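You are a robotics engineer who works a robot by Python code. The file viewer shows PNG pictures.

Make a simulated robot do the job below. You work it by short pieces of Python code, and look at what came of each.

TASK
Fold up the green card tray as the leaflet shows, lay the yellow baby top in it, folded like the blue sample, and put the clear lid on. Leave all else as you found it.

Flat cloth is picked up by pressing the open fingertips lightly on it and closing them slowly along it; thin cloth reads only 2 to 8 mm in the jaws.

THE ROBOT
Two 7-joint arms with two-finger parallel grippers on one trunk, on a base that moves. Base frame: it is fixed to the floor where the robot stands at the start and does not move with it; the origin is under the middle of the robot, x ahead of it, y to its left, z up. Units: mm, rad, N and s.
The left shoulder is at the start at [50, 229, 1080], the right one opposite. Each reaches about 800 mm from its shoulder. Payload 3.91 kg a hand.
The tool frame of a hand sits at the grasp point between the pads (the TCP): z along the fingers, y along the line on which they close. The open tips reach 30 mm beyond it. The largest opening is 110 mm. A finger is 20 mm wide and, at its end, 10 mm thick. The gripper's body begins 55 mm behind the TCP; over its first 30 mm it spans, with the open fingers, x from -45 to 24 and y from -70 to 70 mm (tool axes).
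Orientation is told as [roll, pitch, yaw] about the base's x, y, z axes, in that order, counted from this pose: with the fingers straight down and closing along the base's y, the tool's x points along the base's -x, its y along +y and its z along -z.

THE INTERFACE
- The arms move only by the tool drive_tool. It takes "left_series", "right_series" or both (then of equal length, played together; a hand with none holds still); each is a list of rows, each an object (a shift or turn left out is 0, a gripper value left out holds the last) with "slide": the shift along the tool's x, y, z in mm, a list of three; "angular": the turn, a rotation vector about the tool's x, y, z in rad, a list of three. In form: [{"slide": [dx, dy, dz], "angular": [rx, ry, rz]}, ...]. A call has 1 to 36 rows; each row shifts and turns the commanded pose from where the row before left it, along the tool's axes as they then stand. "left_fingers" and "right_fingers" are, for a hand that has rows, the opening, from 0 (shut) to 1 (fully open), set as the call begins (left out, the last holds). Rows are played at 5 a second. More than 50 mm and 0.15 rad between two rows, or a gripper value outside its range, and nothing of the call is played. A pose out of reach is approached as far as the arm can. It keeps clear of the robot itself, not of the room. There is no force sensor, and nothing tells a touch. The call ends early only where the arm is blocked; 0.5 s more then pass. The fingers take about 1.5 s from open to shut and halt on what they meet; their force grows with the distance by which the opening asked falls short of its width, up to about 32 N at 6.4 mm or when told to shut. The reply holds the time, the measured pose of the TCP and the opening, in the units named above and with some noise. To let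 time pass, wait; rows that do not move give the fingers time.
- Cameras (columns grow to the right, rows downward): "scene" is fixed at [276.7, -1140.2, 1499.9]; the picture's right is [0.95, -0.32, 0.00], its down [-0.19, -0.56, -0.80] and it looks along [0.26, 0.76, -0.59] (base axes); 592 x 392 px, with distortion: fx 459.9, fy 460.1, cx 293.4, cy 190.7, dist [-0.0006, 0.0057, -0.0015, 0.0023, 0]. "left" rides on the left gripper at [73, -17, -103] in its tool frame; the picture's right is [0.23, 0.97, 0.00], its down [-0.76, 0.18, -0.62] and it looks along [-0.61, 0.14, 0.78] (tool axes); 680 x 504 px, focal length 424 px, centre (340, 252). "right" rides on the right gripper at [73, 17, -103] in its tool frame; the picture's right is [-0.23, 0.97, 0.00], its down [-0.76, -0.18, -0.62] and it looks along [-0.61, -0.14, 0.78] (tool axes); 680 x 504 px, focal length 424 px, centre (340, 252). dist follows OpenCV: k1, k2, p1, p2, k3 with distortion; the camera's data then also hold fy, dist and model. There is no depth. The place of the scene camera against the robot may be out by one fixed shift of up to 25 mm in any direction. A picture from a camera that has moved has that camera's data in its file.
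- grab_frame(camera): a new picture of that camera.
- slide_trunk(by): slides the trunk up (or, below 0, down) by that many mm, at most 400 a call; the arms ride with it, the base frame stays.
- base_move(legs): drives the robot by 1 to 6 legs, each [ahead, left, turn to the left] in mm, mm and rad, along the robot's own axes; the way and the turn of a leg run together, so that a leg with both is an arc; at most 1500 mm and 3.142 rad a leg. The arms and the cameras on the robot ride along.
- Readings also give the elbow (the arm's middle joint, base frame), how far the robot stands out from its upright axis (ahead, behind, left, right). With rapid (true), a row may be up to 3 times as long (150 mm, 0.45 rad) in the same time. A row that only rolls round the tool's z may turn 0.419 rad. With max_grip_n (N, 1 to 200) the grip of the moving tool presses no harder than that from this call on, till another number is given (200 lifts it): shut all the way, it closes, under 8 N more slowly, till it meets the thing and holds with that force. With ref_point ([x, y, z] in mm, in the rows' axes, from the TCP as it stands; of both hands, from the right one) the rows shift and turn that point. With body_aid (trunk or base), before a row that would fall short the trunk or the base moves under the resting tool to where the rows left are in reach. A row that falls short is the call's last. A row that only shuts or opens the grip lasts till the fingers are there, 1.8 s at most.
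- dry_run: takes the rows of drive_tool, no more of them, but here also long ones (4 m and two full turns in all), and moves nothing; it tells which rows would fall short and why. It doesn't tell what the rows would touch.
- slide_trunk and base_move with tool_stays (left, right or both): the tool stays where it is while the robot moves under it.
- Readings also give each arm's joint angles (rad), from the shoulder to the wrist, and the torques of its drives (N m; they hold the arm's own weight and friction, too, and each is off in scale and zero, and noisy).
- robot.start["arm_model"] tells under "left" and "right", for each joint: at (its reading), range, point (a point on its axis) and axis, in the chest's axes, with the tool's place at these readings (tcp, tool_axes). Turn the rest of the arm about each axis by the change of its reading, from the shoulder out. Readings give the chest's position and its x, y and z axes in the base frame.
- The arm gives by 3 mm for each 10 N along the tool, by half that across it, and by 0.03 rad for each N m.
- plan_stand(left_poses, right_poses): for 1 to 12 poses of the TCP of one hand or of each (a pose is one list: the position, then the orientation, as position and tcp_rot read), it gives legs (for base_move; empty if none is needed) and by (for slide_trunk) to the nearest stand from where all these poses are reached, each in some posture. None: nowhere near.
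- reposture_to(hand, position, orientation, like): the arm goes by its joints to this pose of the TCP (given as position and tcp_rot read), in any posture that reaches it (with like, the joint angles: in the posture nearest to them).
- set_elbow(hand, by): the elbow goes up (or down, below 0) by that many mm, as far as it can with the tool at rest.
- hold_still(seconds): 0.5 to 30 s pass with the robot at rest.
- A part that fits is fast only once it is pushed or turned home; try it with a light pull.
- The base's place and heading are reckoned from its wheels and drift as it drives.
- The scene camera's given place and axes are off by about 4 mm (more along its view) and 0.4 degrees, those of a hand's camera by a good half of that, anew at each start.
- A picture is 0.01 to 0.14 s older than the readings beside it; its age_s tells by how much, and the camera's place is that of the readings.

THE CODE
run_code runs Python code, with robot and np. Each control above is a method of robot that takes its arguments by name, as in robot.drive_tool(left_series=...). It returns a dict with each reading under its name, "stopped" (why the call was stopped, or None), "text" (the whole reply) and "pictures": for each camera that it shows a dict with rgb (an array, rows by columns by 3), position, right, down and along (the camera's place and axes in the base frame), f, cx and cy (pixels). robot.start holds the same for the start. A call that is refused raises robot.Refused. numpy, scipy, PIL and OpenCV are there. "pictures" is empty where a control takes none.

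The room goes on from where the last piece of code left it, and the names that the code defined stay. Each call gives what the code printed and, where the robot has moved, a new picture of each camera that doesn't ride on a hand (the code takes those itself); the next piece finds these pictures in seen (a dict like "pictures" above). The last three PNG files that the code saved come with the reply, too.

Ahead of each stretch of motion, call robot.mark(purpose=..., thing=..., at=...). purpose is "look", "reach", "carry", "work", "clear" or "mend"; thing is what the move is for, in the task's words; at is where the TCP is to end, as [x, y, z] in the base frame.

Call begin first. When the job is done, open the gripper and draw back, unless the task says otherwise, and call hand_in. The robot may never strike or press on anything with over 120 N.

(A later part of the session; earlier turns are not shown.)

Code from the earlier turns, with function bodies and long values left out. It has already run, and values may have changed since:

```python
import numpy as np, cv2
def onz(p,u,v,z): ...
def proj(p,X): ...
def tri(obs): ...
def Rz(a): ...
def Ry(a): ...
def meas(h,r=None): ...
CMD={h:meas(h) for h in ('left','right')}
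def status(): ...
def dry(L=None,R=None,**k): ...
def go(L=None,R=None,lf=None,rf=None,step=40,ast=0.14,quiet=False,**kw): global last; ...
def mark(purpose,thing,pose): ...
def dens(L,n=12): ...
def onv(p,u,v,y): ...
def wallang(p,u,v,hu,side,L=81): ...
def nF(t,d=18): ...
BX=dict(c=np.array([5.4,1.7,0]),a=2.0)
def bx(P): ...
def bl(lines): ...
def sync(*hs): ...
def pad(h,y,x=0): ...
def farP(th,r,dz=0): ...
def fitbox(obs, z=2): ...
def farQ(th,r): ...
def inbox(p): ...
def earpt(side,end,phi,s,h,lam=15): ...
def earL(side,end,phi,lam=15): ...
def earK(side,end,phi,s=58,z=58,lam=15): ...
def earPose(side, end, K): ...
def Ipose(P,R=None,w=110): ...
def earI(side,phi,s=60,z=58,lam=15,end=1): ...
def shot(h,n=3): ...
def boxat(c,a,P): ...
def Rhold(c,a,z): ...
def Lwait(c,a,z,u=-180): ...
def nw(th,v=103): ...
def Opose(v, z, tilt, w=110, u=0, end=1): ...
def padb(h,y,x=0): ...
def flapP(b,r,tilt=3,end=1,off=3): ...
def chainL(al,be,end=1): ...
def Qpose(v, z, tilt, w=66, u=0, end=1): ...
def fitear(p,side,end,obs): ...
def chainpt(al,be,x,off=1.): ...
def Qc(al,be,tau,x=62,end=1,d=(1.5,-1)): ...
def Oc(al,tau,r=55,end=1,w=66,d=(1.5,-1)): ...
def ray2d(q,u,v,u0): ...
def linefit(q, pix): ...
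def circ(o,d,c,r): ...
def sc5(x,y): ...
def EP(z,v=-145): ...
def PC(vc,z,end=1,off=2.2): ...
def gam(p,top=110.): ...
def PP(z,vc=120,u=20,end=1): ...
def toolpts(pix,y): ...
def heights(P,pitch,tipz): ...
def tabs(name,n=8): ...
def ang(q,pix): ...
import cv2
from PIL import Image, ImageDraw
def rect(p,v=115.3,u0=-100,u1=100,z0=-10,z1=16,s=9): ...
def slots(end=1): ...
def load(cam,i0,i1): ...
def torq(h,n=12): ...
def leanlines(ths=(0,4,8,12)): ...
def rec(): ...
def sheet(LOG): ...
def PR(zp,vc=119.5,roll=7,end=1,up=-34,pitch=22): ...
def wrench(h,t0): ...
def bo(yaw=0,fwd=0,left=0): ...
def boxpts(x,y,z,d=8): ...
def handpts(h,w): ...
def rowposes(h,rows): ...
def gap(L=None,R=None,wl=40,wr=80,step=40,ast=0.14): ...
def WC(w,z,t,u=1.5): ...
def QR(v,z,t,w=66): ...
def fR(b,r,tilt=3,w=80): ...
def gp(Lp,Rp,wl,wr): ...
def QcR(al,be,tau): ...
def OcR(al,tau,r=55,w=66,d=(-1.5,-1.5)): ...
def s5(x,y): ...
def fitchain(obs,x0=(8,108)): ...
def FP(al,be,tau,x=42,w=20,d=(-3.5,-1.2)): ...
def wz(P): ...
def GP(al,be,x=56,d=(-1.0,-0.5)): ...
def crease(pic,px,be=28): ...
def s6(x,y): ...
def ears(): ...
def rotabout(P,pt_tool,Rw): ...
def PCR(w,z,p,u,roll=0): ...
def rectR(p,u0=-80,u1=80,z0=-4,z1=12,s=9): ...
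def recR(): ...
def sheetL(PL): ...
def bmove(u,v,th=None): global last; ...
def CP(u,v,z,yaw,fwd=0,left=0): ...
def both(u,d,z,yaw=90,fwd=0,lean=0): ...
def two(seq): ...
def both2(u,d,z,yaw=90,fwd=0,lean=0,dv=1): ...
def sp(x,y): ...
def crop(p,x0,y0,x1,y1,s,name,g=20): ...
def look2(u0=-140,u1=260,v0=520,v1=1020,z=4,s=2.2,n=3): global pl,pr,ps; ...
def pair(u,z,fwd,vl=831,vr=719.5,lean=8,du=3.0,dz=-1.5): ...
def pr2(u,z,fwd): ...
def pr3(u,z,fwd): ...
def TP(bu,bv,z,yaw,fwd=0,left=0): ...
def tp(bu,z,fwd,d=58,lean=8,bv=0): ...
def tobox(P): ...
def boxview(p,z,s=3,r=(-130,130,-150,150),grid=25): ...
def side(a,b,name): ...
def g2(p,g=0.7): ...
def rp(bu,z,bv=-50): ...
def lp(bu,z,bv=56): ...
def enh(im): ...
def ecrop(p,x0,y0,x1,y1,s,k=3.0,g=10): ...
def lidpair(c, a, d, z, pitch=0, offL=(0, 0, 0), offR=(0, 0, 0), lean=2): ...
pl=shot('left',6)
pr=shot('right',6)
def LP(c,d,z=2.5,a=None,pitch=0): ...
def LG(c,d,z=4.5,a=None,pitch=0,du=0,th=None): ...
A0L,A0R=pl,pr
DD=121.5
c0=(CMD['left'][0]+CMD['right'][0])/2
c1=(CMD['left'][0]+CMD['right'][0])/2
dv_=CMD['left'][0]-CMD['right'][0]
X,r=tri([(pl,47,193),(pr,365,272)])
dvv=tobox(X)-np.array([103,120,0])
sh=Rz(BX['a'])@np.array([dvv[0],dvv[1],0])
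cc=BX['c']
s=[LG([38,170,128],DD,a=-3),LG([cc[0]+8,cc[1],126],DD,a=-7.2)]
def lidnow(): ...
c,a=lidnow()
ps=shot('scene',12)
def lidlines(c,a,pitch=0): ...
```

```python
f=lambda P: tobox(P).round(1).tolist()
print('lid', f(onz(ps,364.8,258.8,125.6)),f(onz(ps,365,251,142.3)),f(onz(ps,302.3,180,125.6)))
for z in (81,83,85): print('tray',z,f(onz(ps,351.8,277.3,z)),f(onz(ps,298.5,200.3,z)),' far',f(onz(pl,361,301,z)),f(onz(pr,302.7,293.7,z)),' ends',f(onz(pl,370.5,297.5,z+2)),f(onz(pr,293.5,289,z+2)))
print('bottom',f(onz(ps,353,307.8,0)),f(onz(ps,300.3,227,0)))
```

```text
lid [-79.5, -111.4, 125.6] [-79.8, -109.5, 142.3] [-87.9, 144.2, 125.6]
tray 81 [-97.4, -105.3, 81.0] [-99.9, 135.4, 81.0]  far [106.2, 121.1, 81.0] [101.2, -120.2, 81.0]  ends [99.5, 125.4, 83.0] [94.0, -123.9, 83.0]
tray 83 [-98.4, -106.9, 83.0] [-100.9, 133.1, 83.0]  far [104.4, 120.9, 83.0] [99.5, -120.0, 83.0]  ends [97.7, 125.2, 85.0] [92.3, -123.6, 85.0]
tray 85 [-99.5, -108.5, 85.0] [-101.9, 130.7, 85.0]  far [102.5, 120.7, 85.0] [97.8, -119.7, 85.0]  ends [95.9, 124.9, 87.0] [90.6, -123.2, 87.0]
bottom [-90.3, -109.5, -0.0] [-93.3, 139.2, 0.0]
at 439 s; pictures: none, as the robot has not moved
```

```python
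BX['c']=bx([-1.7,0.6,0]); BX['a']=-8.37; print(BX)
OFF=np.array([2.3,1.8,-0.4]); AOFF=0.09
def LT(bu,bv,z,pitch=0,da=0,d=None): return LG(bx([bu,bv,z])-OFF,DD if d is None else d,a=BX['a']+da-AOFF,pitch=pitch)
mark('carry','clear lid (onto the tray)',LT(0,0,72)[0])
go(**two([LT(10,0,100,5)]),step=10,ast=0.04)
c,a=lidnow(); print(tobox(c).round(1),round(a-BX['a'],2))
look2(n=5)
side(boxview(g2(pl),88,3.6,(-60,110,20,170),10),boxview(g2(pr),88,3.6,(-60,110,-170,-20),10),'t.png')
crop(g2(ps),280,170,470,320,6,'s.png',20)
```

```text
{'c': array([18.76, 70.43,  0.  ]), 'a': -8.37}
3 rows t 439.9
left tip [ 40.7 159.9 111.7] err [-0.8  6.5 -1.1] rot [ 0.02 -0.01  0.  ] w 72.5 q [ 1.26  0.14 -1.6   1.62  1.4  -1.34  1.33]
right tip [ 15.2 -21.7 111.7] err [ 2.4 -0.5  0.9] rot [-0.03  0.01 -0.  ] w 72.2 q [ 1.24  1.29 -1.62  2.13  1.48 -1.2   1.  ]
[ 10.2  -0.2 100.3] -0.01
at 440 s; pictures: scene, l.png, t.png, s.png
```

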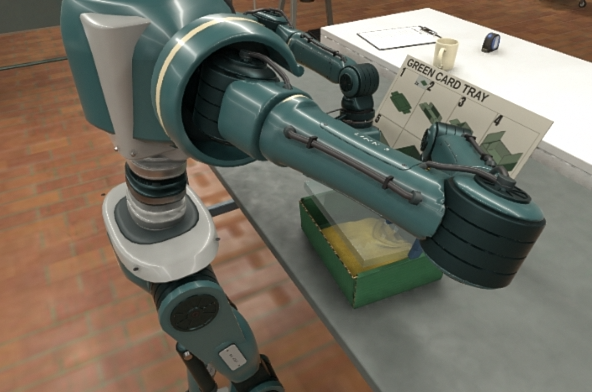

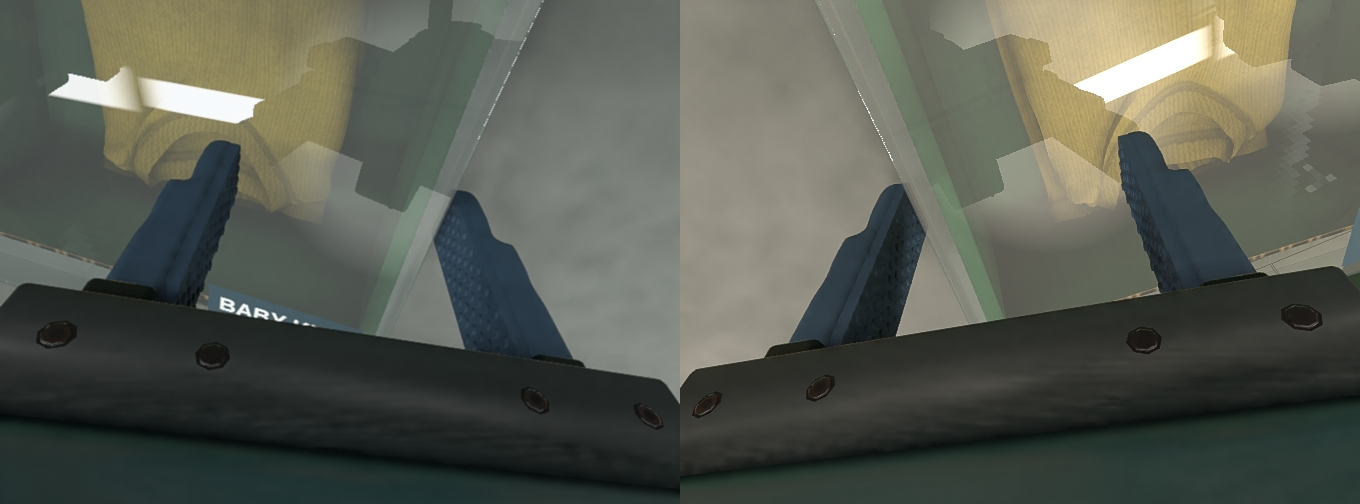

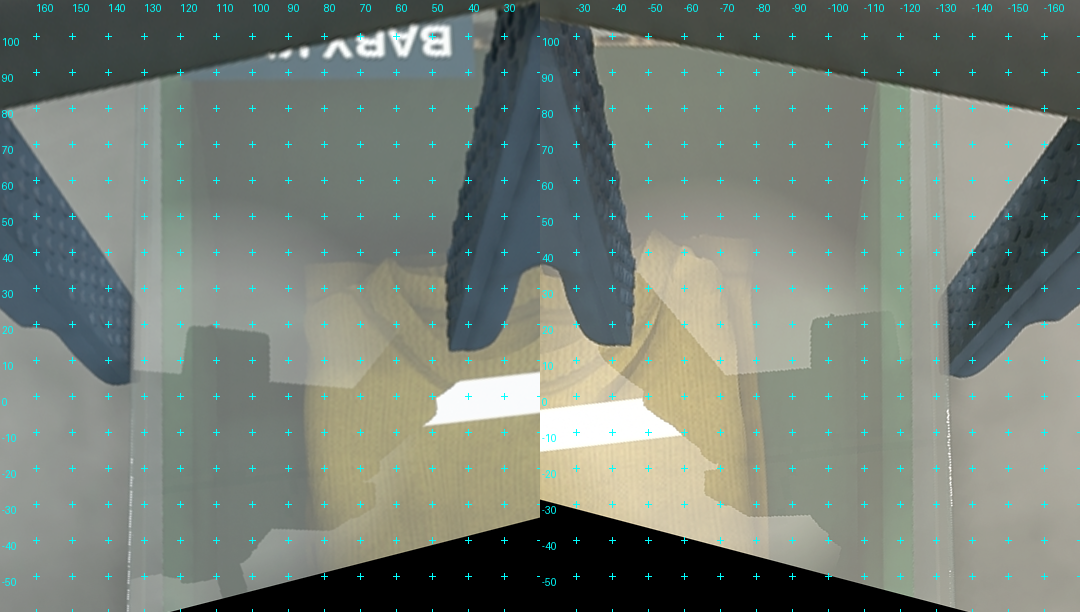

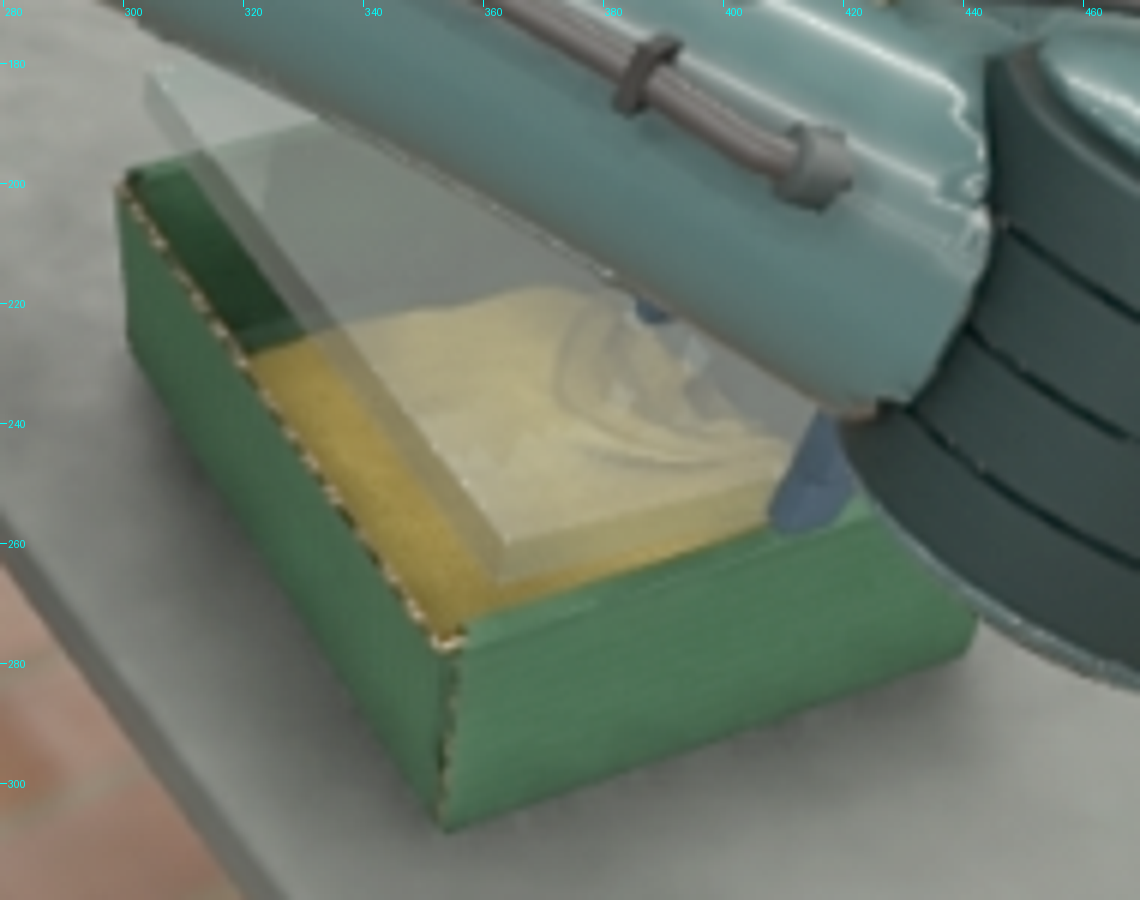

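```python
S0=ps
go(**two([LT(10.5,0,85.5,5)]),step=6)
c,a=lidnow(); print(tobox(c).round(1),round(a-BX['a'],2))
S1=shot('scene',6); H1L=shot('left',3)
go(**two([LT(-0.5,0,85.5,5)]),step=3)
c,a=lidnow(); print(tobox(c).round(1),round(a-BX['a'],2))
look2(n=6)
side(crop(g2(S1),290,180,390,320,7,None,10),crop(g2(ps),290,180,390,320,7,None,10),'s.png')
side(boxview(g2(H1L),83,3,(-50,130,-90,150),10),boxview(g2(pl),83,3,(-50,130,-90,150),10),'t.png')
def shift(a,b,x0,y0,x1,y1):
    A=a['rgb'][y0:y1,x0:x1].astype(np.float32).mean(2); B=b['rgb'][y0:y1,x0:x1].astype(np.float32).mean(2)
    W=np.eye(2,3,dtype=np.float32); _,W=cv2.findTransformECC(A,B,W,cv2.MOTION_TRANSLATION,(3,100,1e-5),None,1); return W[:,2].round(2)
print('bottom corner px shift',shift(S0,S1,335,290,380,318),shift(S0,ps,335,290,380,318))
```

```text
3 rows t 440.8
left tip [ 41.5 159.2 101. ] err [-0.5  5.8  2.7] rot [ 0.02 -0.01  0.  ] w 72.5 q [ 1.25  0.14 -1.61  1.61  1.37 -1.33  1.33]
right tip [ 15.9 -20.7  98.8] err [2.6 0.3 2.5] rot [-0.02  0.01 -0.  ] w 72.1 q [ 1.22  1.28 -1.63  2.12  1.46 -1.17  0.98]
[10.9  0.1 88.5] -0.1
4 rows t 442.0
left tip [ 30.8 161.9  98.2] err [-0.1  6.8 -0.1] rot [ 0.02 -0.    0.  ] w 72.2 q [ 1.25  0.14 -1.63  1.64  1.37 -1.31  1.36]
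right tip [  6.4 -21.4  98.7] err [ 3.9 -1.9  2.4] rot [-0.02  0.01 -0.  ] w 72.2 q [ 1.21  1.3  -1.64  2.15  1.44 -1.16  1.  ]
[ 0.8 -0.4 87. ] 0.39
bottom corner px shift [0.05 0.03] [ 0. -0.]
at 442 s; pictures: scene, l.png, s.png, t.png
```

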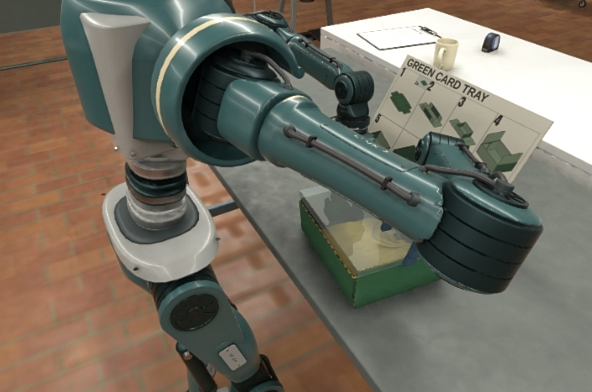

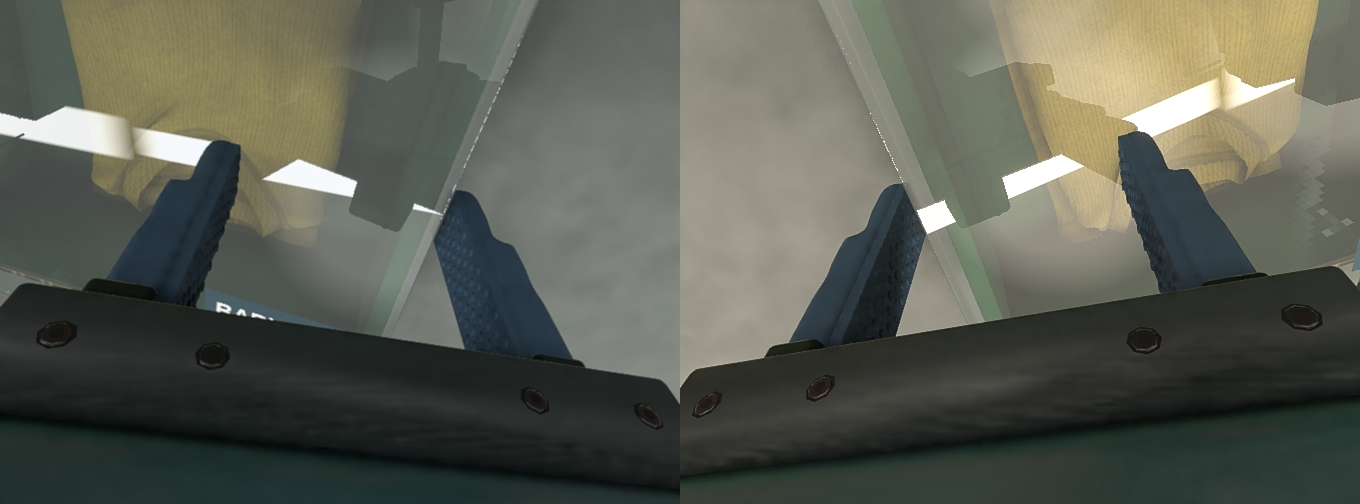

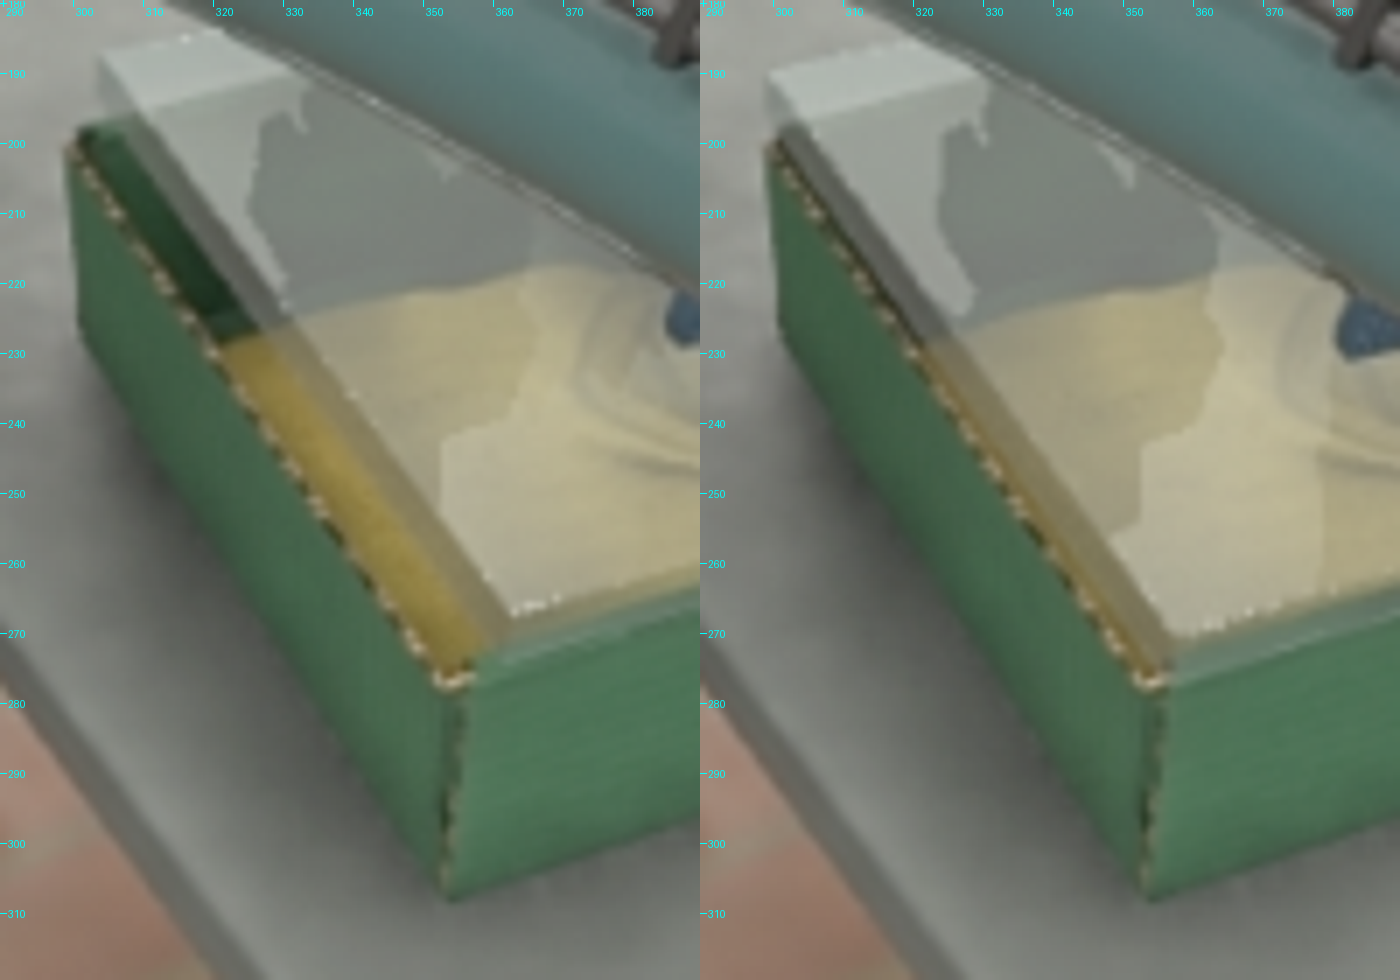

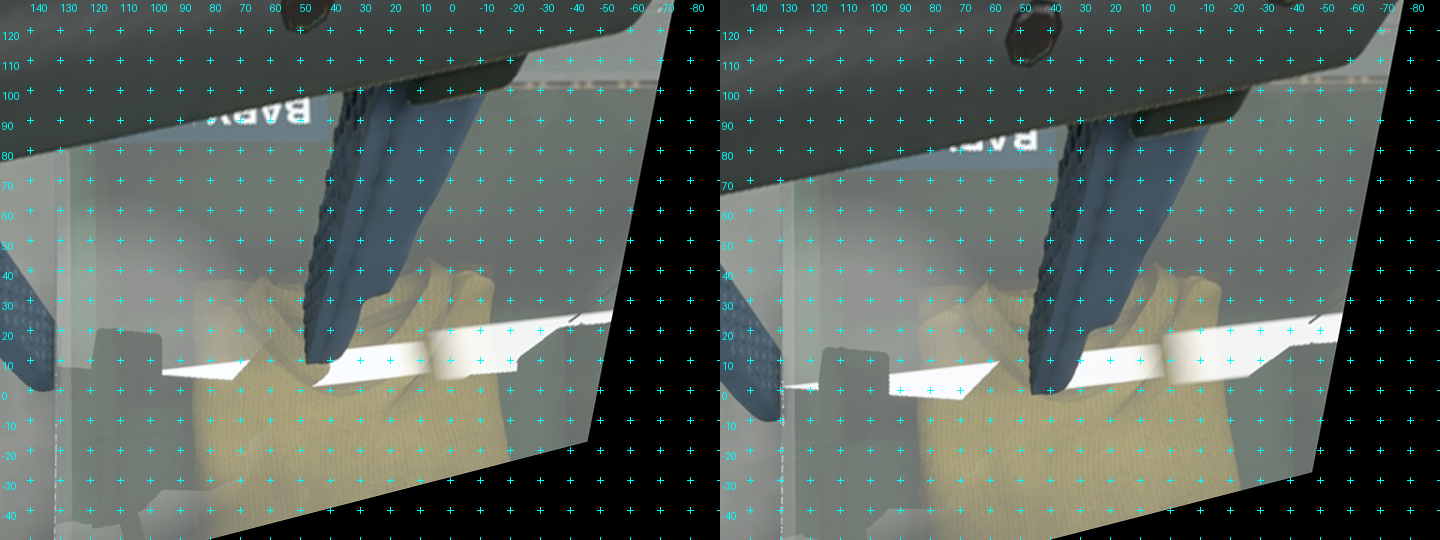

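```python
ps=shot('scene',14); pl=shot('left',8); pr=shot('right',8)
side(ecrop(ps,338,255,388,305,12,2.2,5),ecrop(ps,285,175,335,225,12,2.2,5),'s.png')
side(ecrop(pl,330,0,560,340,3,2.5,20),ecrop(pr,120,0,350,340,3,2.5,20),'r.png')
side(ecrop(pl,0,230,100,310,6,2.5,10),ecrop(pr,580,210,680,290,6,2.5,10),'t.png')
Dsc=np.array([6.1,15.2,0])  # scene frame minus hand frame, box axes
for z in (100,102,104,106,108): print(z,(tobox(onz(ps,356.3,270,z))-Dsc).round(1),(tobox(onz(ps,299,190,z))-Dsc).round(1))
```

```text
100 [ -94.  -125.8  100. ] [-101.9  128.1  100. ]
102 [ -95.  -127.5  102. ] [-102.9  125.6  102. ]
104 [ -96.  -129.2  104. ] [-104.  123.  104.]
106 [ -97.  -130.8  106. ] [-105.   120.5  106. ]
108 [ -98.1 -132.5  108. ] [-106.  118.  108.]
at 442 s; pictures: s.png, r.png, t.png
```

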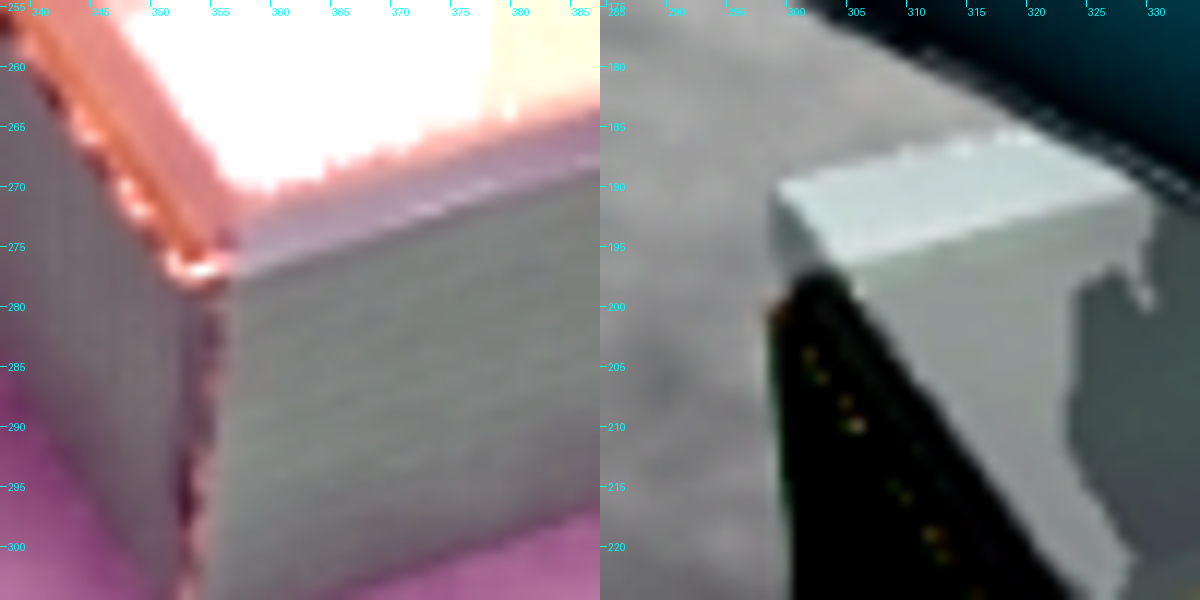

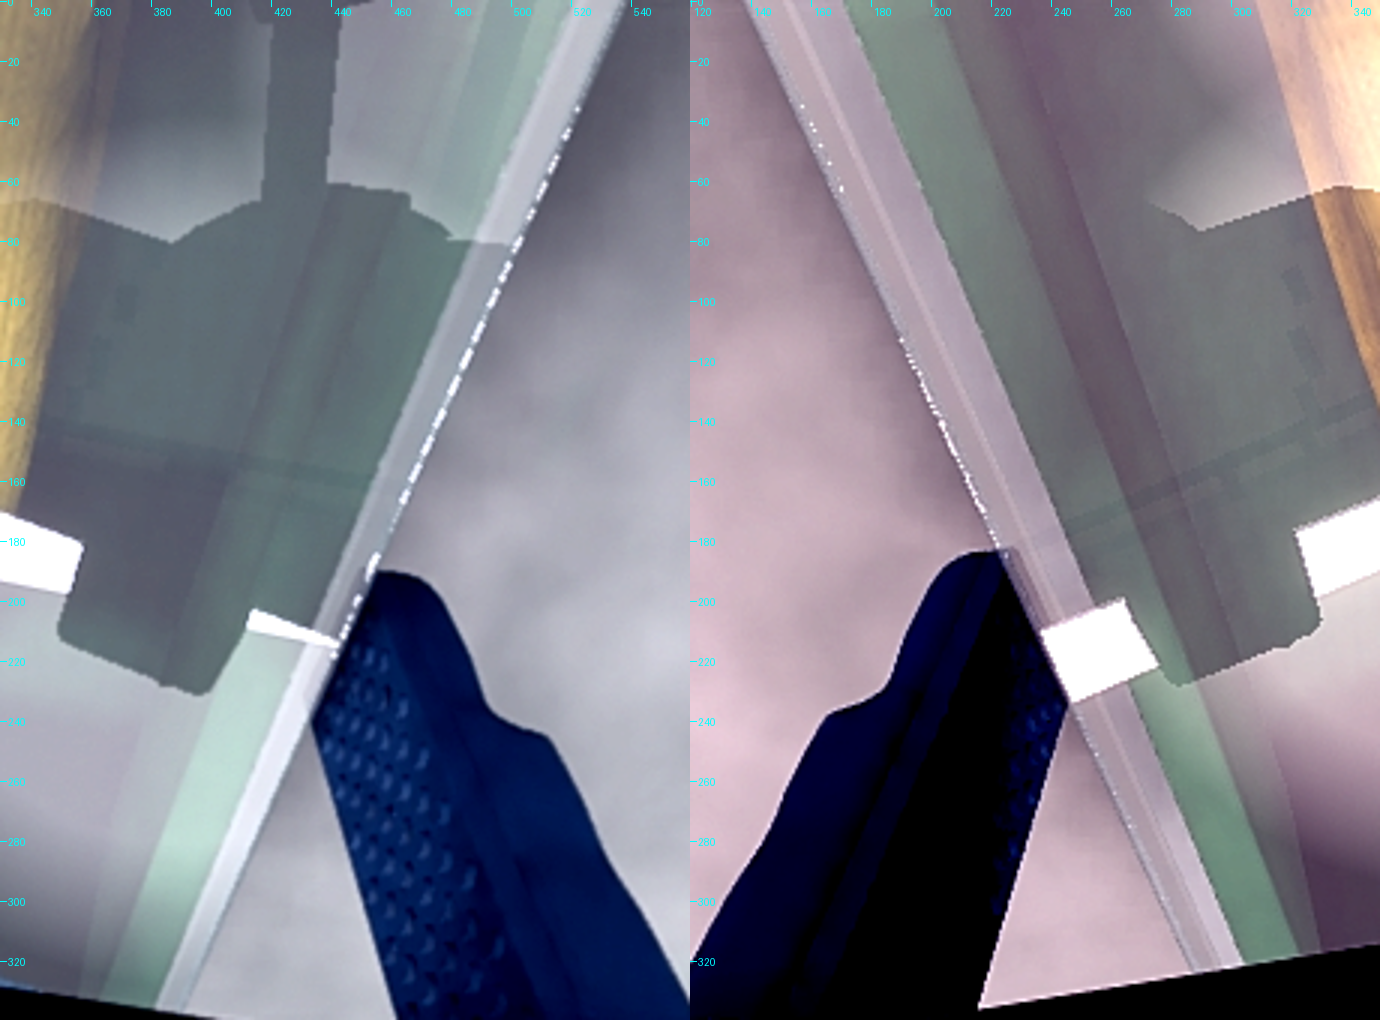

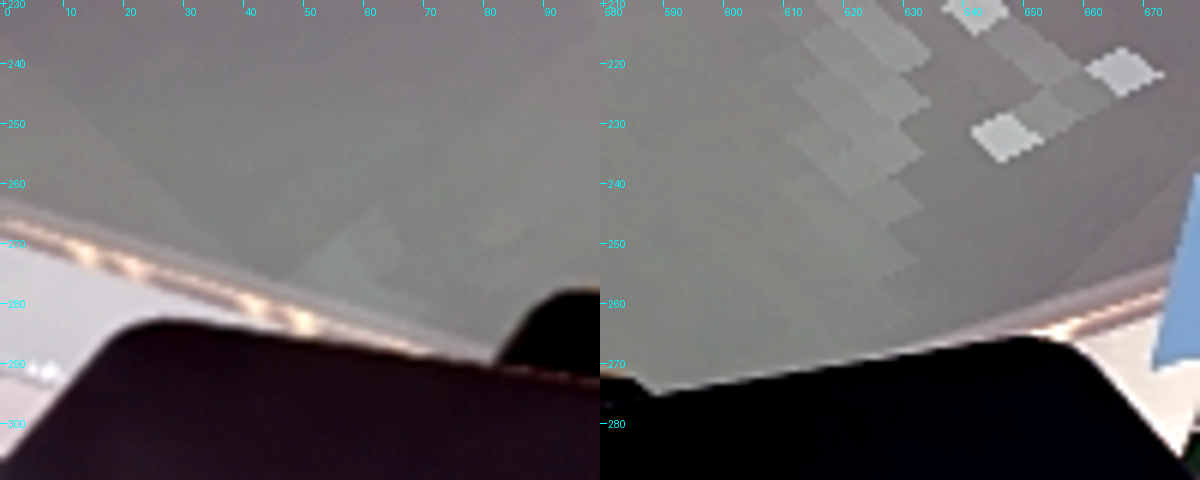

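```python
mark('mend','clear lid (centre it over the end walls)',LT(10.5,2,94,5)[0])
go(**two([LT(2,1,93,5,-0.5),LT(10.5,2,95,5,-0.7)]),step=6)
c,a=lidnow(); print(tobox(c).round(1),round(a-BX['a'],2))
look2(n=8)
side(ecrop(ps,338,250,388,300,12,2.2,5),ecrop(ps,285,172,335,222,12,2.2,5),'s.png')
side(crop(A0L,190,270,260,320,8,None,10),crop(pl,190,270,260,320,8,None,10),'t.png')
```

```text
4 rows t 443.0
left tip [ 40.9 161.1 106.7] err [-2.2  5.8 -1.1] rot [ 0.02 -0.    0.  ] w 72.2 q [ 1.27  0.14 -1.61  1.62  1.4  -1.33  1.32]
right tip [ 13.7 -20.2 106.2] err [ 1.1 -1.4  0.4] rot [-0.02  0.01 -0.  ] w 72.2 q [ 1.22  1.29 -1.62  2.14  1.46 -1.18  1.01]
[ 9.4  1.1 95. ] -0.56
at 443 s; pictures: scene, l.png, s.png, t.png
```

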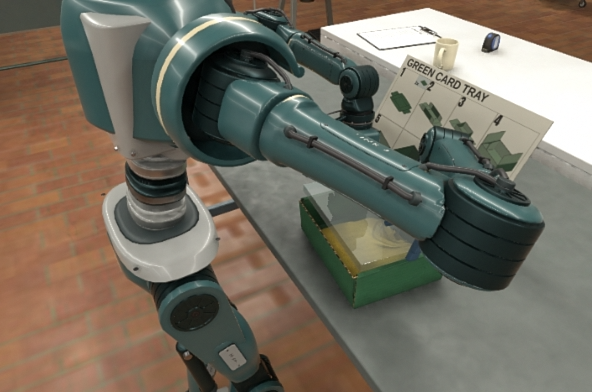

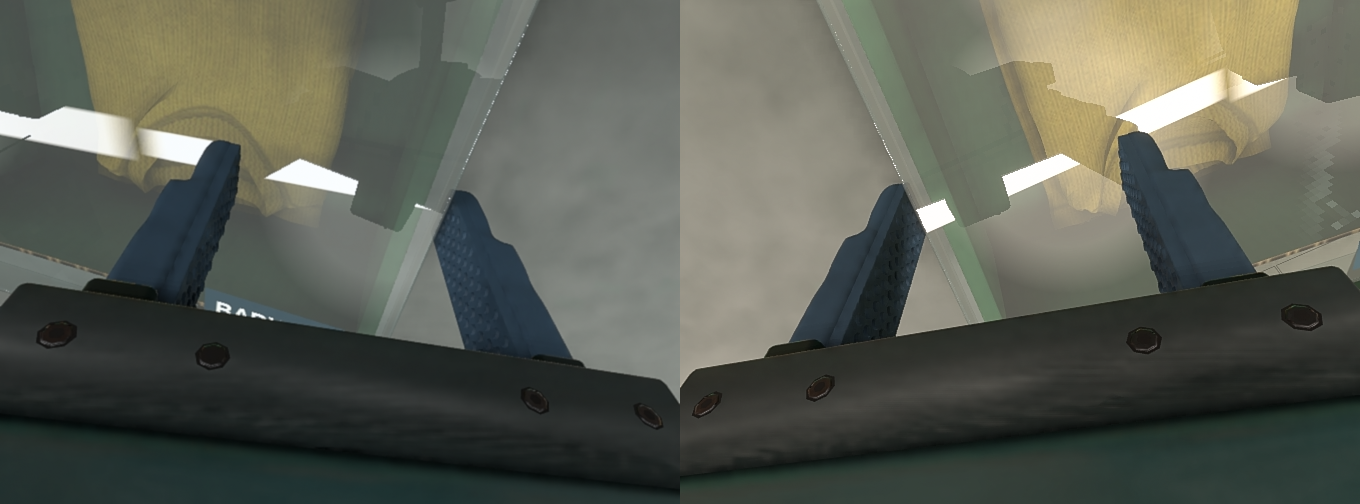

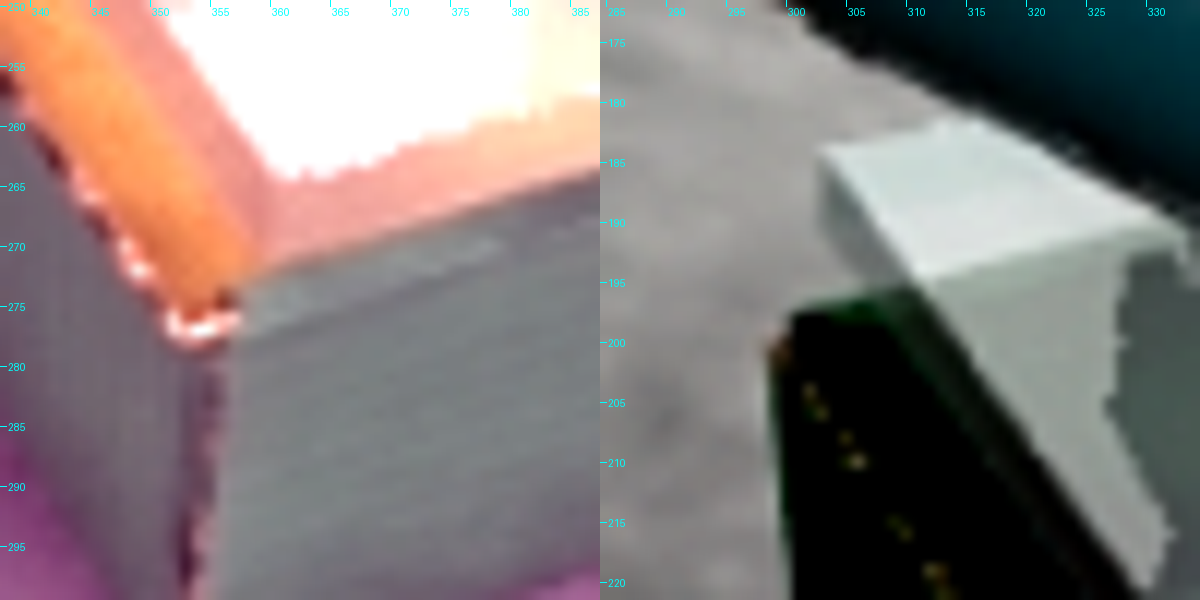

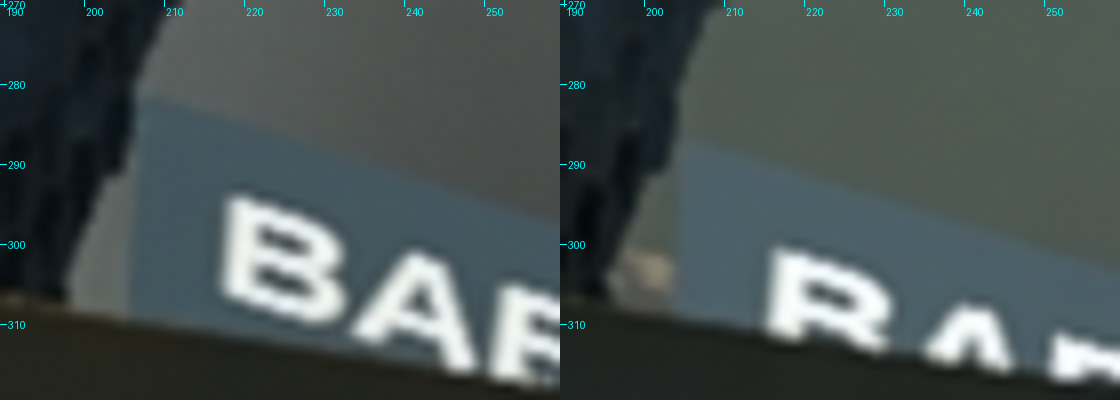

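```python
look2(1)
print(lidnow())
status()
```

```text
(array([28.17, 70.13, 95.05]), np.float64(-8.9268627142171))
left tip [ 40.9 161.1 106.7] err [-2.2  5.8 -1.1] rot [ 0.02 -0.    0.  ] w 72.2 q [ 1.27  0.14 -1.61  1.62  1.4  -1.33  1.32]
right tip [ 13.7 -20.2 106.2] err [ 1.1 -1.4  0.4] rot [-0.02  0.01 -0.  ] w 72.2 q [ 1.22  1.29 -1.62  2.14  1.46 -1.18  1.01]
at 443 s; pictures: l.png
```

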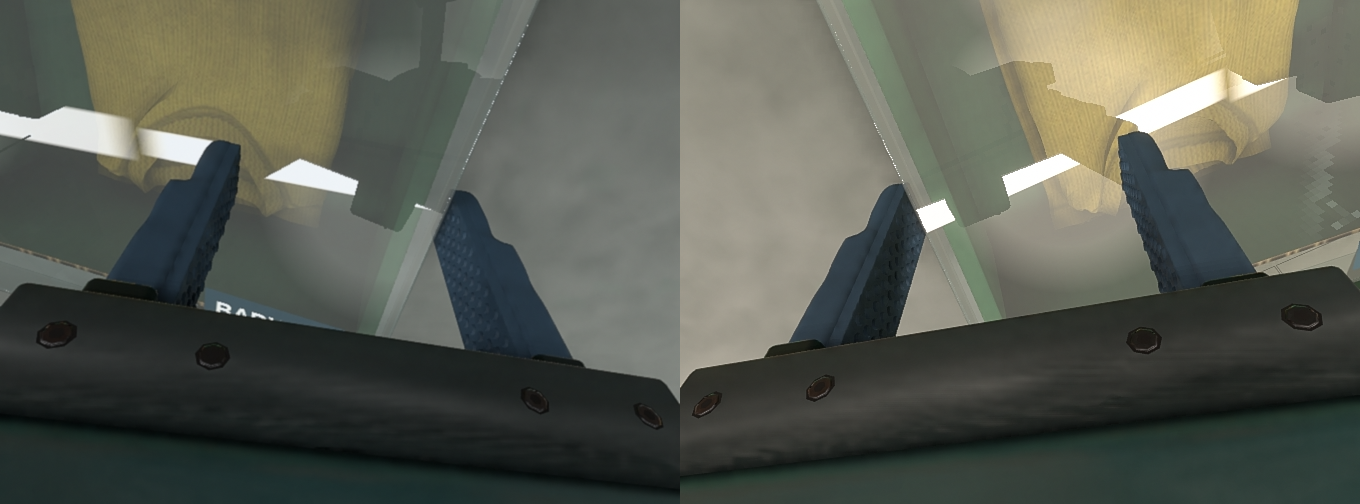

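```python
ps=shot('scene',6)
Image.fromarray(ps['rgb']).resize((1184,784),Image.LANCZOS).save('s.png')
Image.fromarray(ps['rgb'][150:340,270:470]).resize((1200,1140),Image.LANCZOS).save('s2.png')
print(OFF,AOFF,DD)
```

```text
[ 2.3  1.8 -0.4] 0.09 121.5
at 443 s; pictures: s.png, s2.png
```

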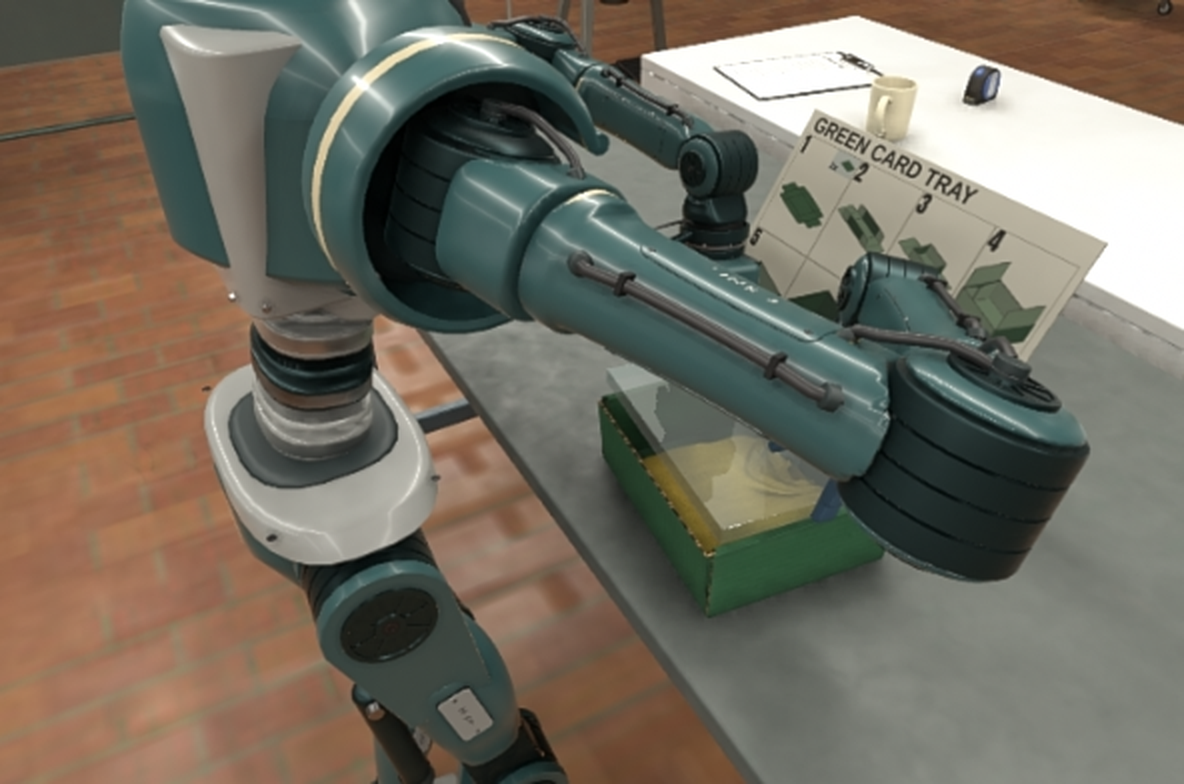

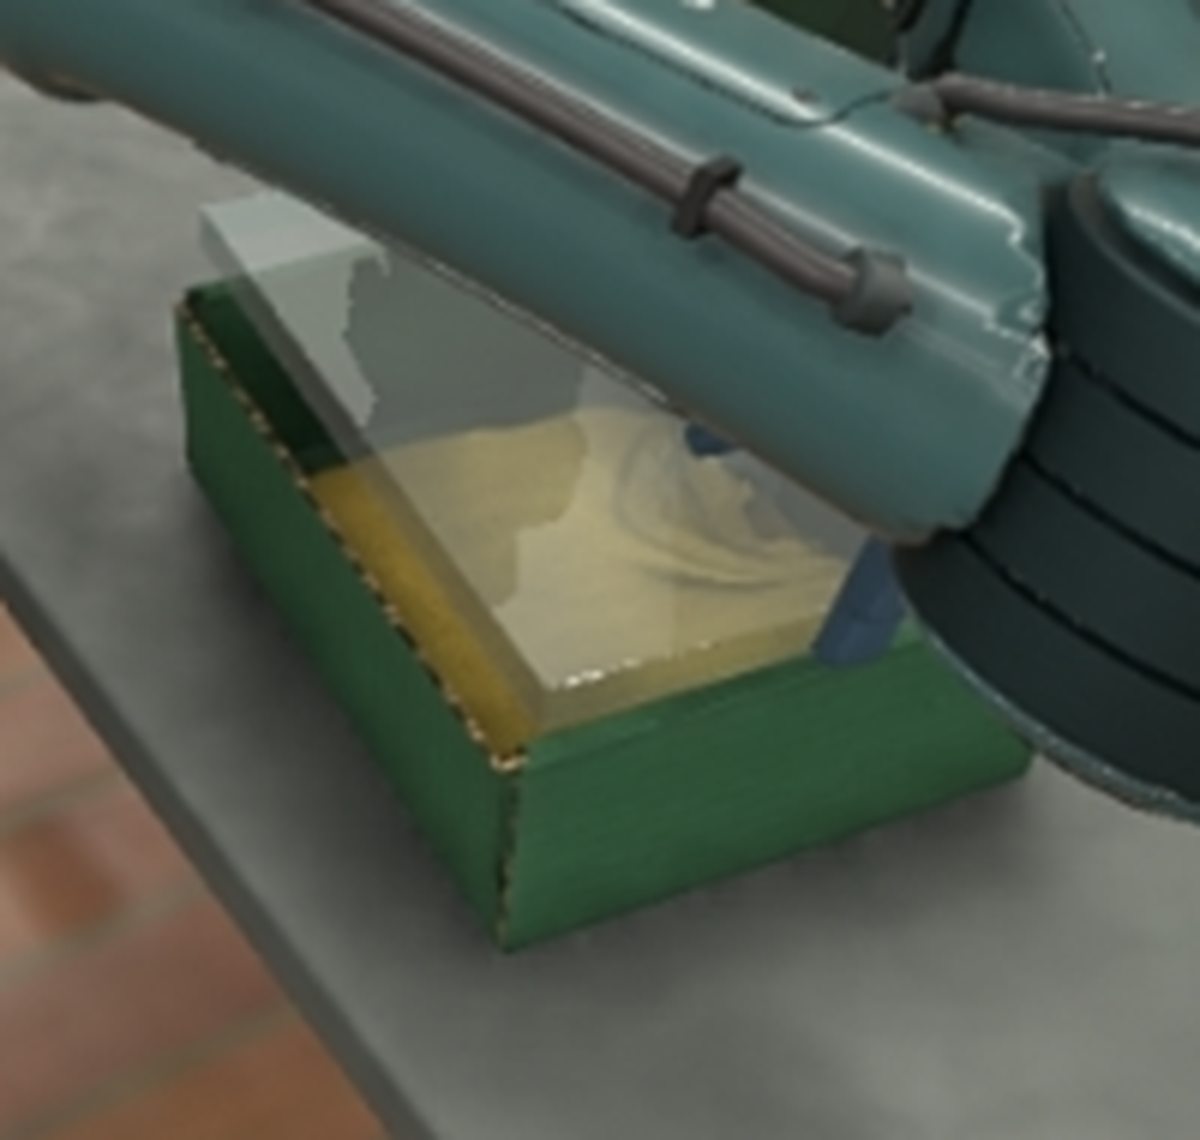

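```python
seq=[LT(10.5,2.5,92,10,-0.7),LT(10.5,2.5,85.5,10,-0.7)]
mark('carry','clear lid',seq[-1][0])
go(**two(seq),step=6,ast=0.05)
look2(n=3)
c,a=lidnow(); print(tobox(c),a-BX['a'])
print(shift(S0,ps,335,290,380,318))
Image.fromarray(ps['rgb'][150:340,270:470]).resize((1200,1140),Image.LANCZOS).save('s2.png')
```

```text
4 rows t 444.2
left tip [ 44.1 160.7  98.9] err [-0.2  5.2  0.8] rot [ 0.02 -0.    0.  ] w 72.1 q [ 1.24  0.12 -1.6   1.52  1.48 -1.36  1.24]
right tip [ 19.4 -20.   98.6] err [ 5.7 -1.4  2.5] rot [-0.02  0.   -0.  ] w 72.2 q [ 1.21  1.24 -1.61  2.04  1.55 -1.22  0.96]
[13.79  1.64 87.38] 0.19955346196397983
[0.02 0.02]
at 444 s; pictures: scene, l.png, s2.png
```

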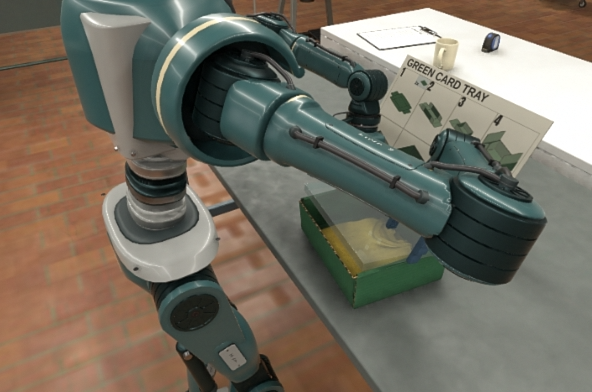

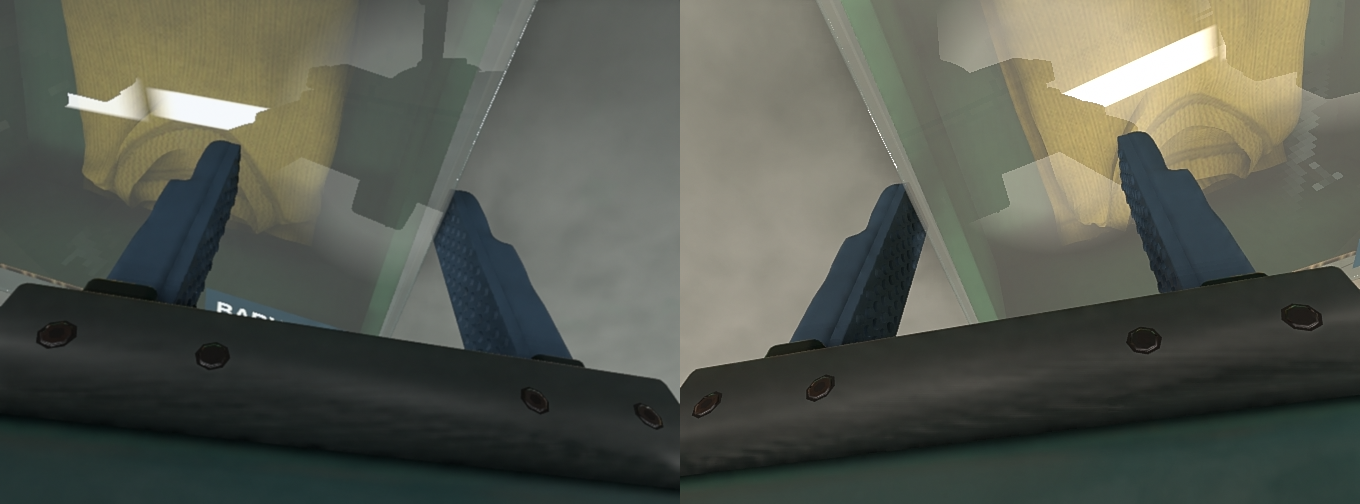

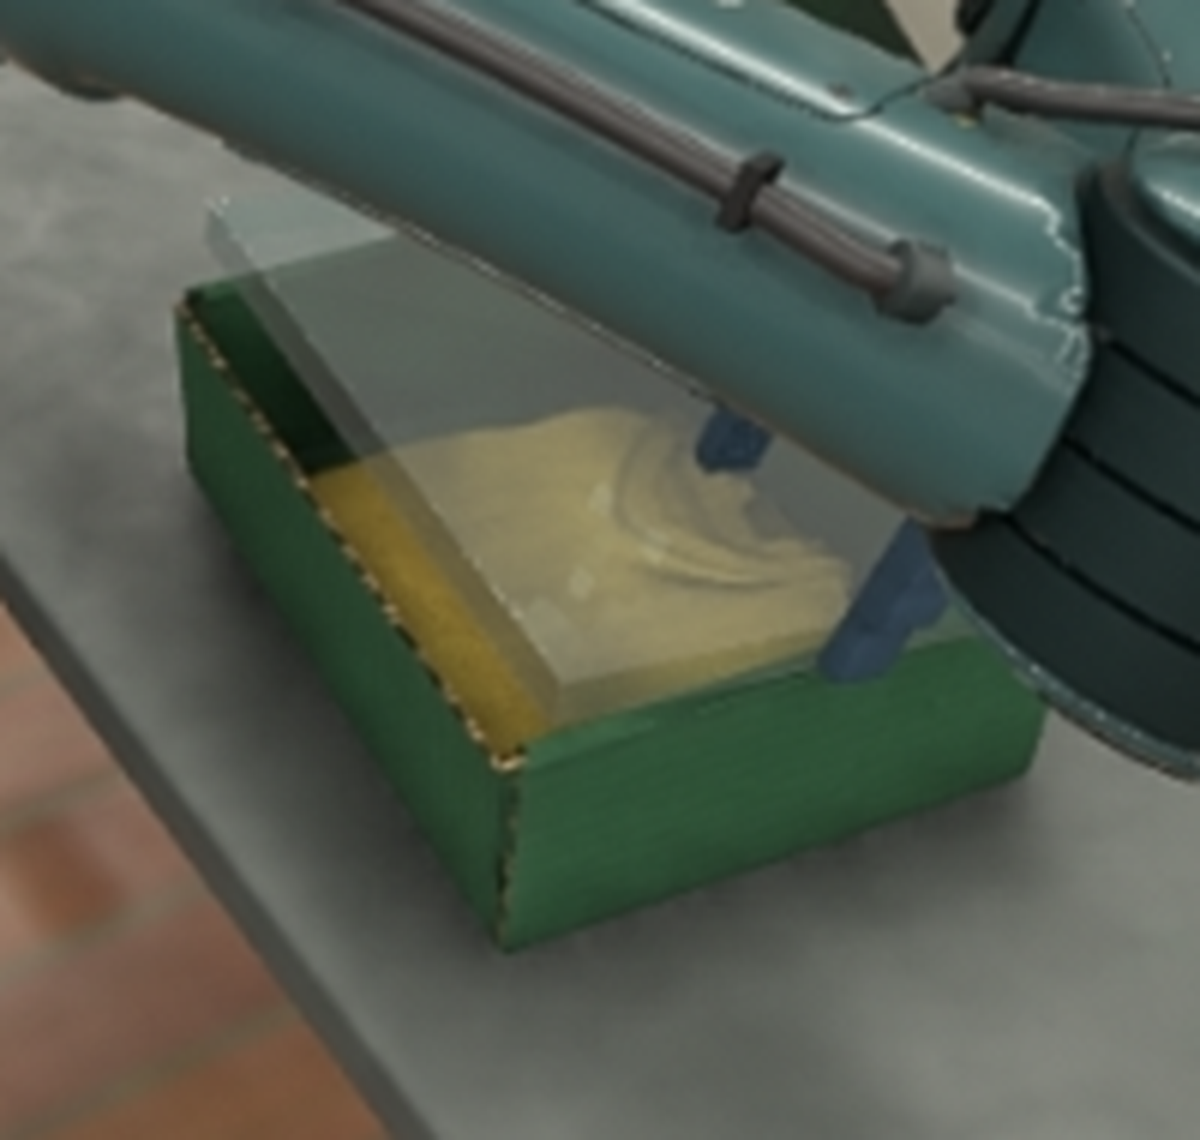

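```python
pl0,pr0=pl,pr
seq=[LT(7,2.5,84,10,-0.7),LT(1,2.5,84,10,-0.7)]
mark('work','clear lid',seq[-1][0])
go(**two(seq),step=3,ast=0.05)
look2(n=3)
c,a=lidnow(); print(tobox(c),a-BX['a'])
print(shift(S0,ps,335,290,380,318))
Image.fromarray(ps['rgb'][150:340,270:470]).resize((1200,1140),Image.LANCZOS).save('s2.png')
```

```text
4 rows t 445.5
left tip [ 34.1 161.6  95.7] err [-0.7  4.8 -0.9] rot [ 0.02 -0.    0.  ] w 72.2 q [ 1.23  0.13 -1.61  1.55  1.46 -1.35  1.26]
right tip [  9.1 -20.7  96.6] err [ 4.8 -3.4  2. ] rot [-0.03  0.01 -0.  ] w 72.3 q [ 1.2   1.25 -1.62  2.08  1.53 -1.21  0.98]
[ 3.73  0.24 84.77] 0.16966854760533323
[-3.28  0.59]
at 445 s; pictures: scene, l.png, s2.png
```

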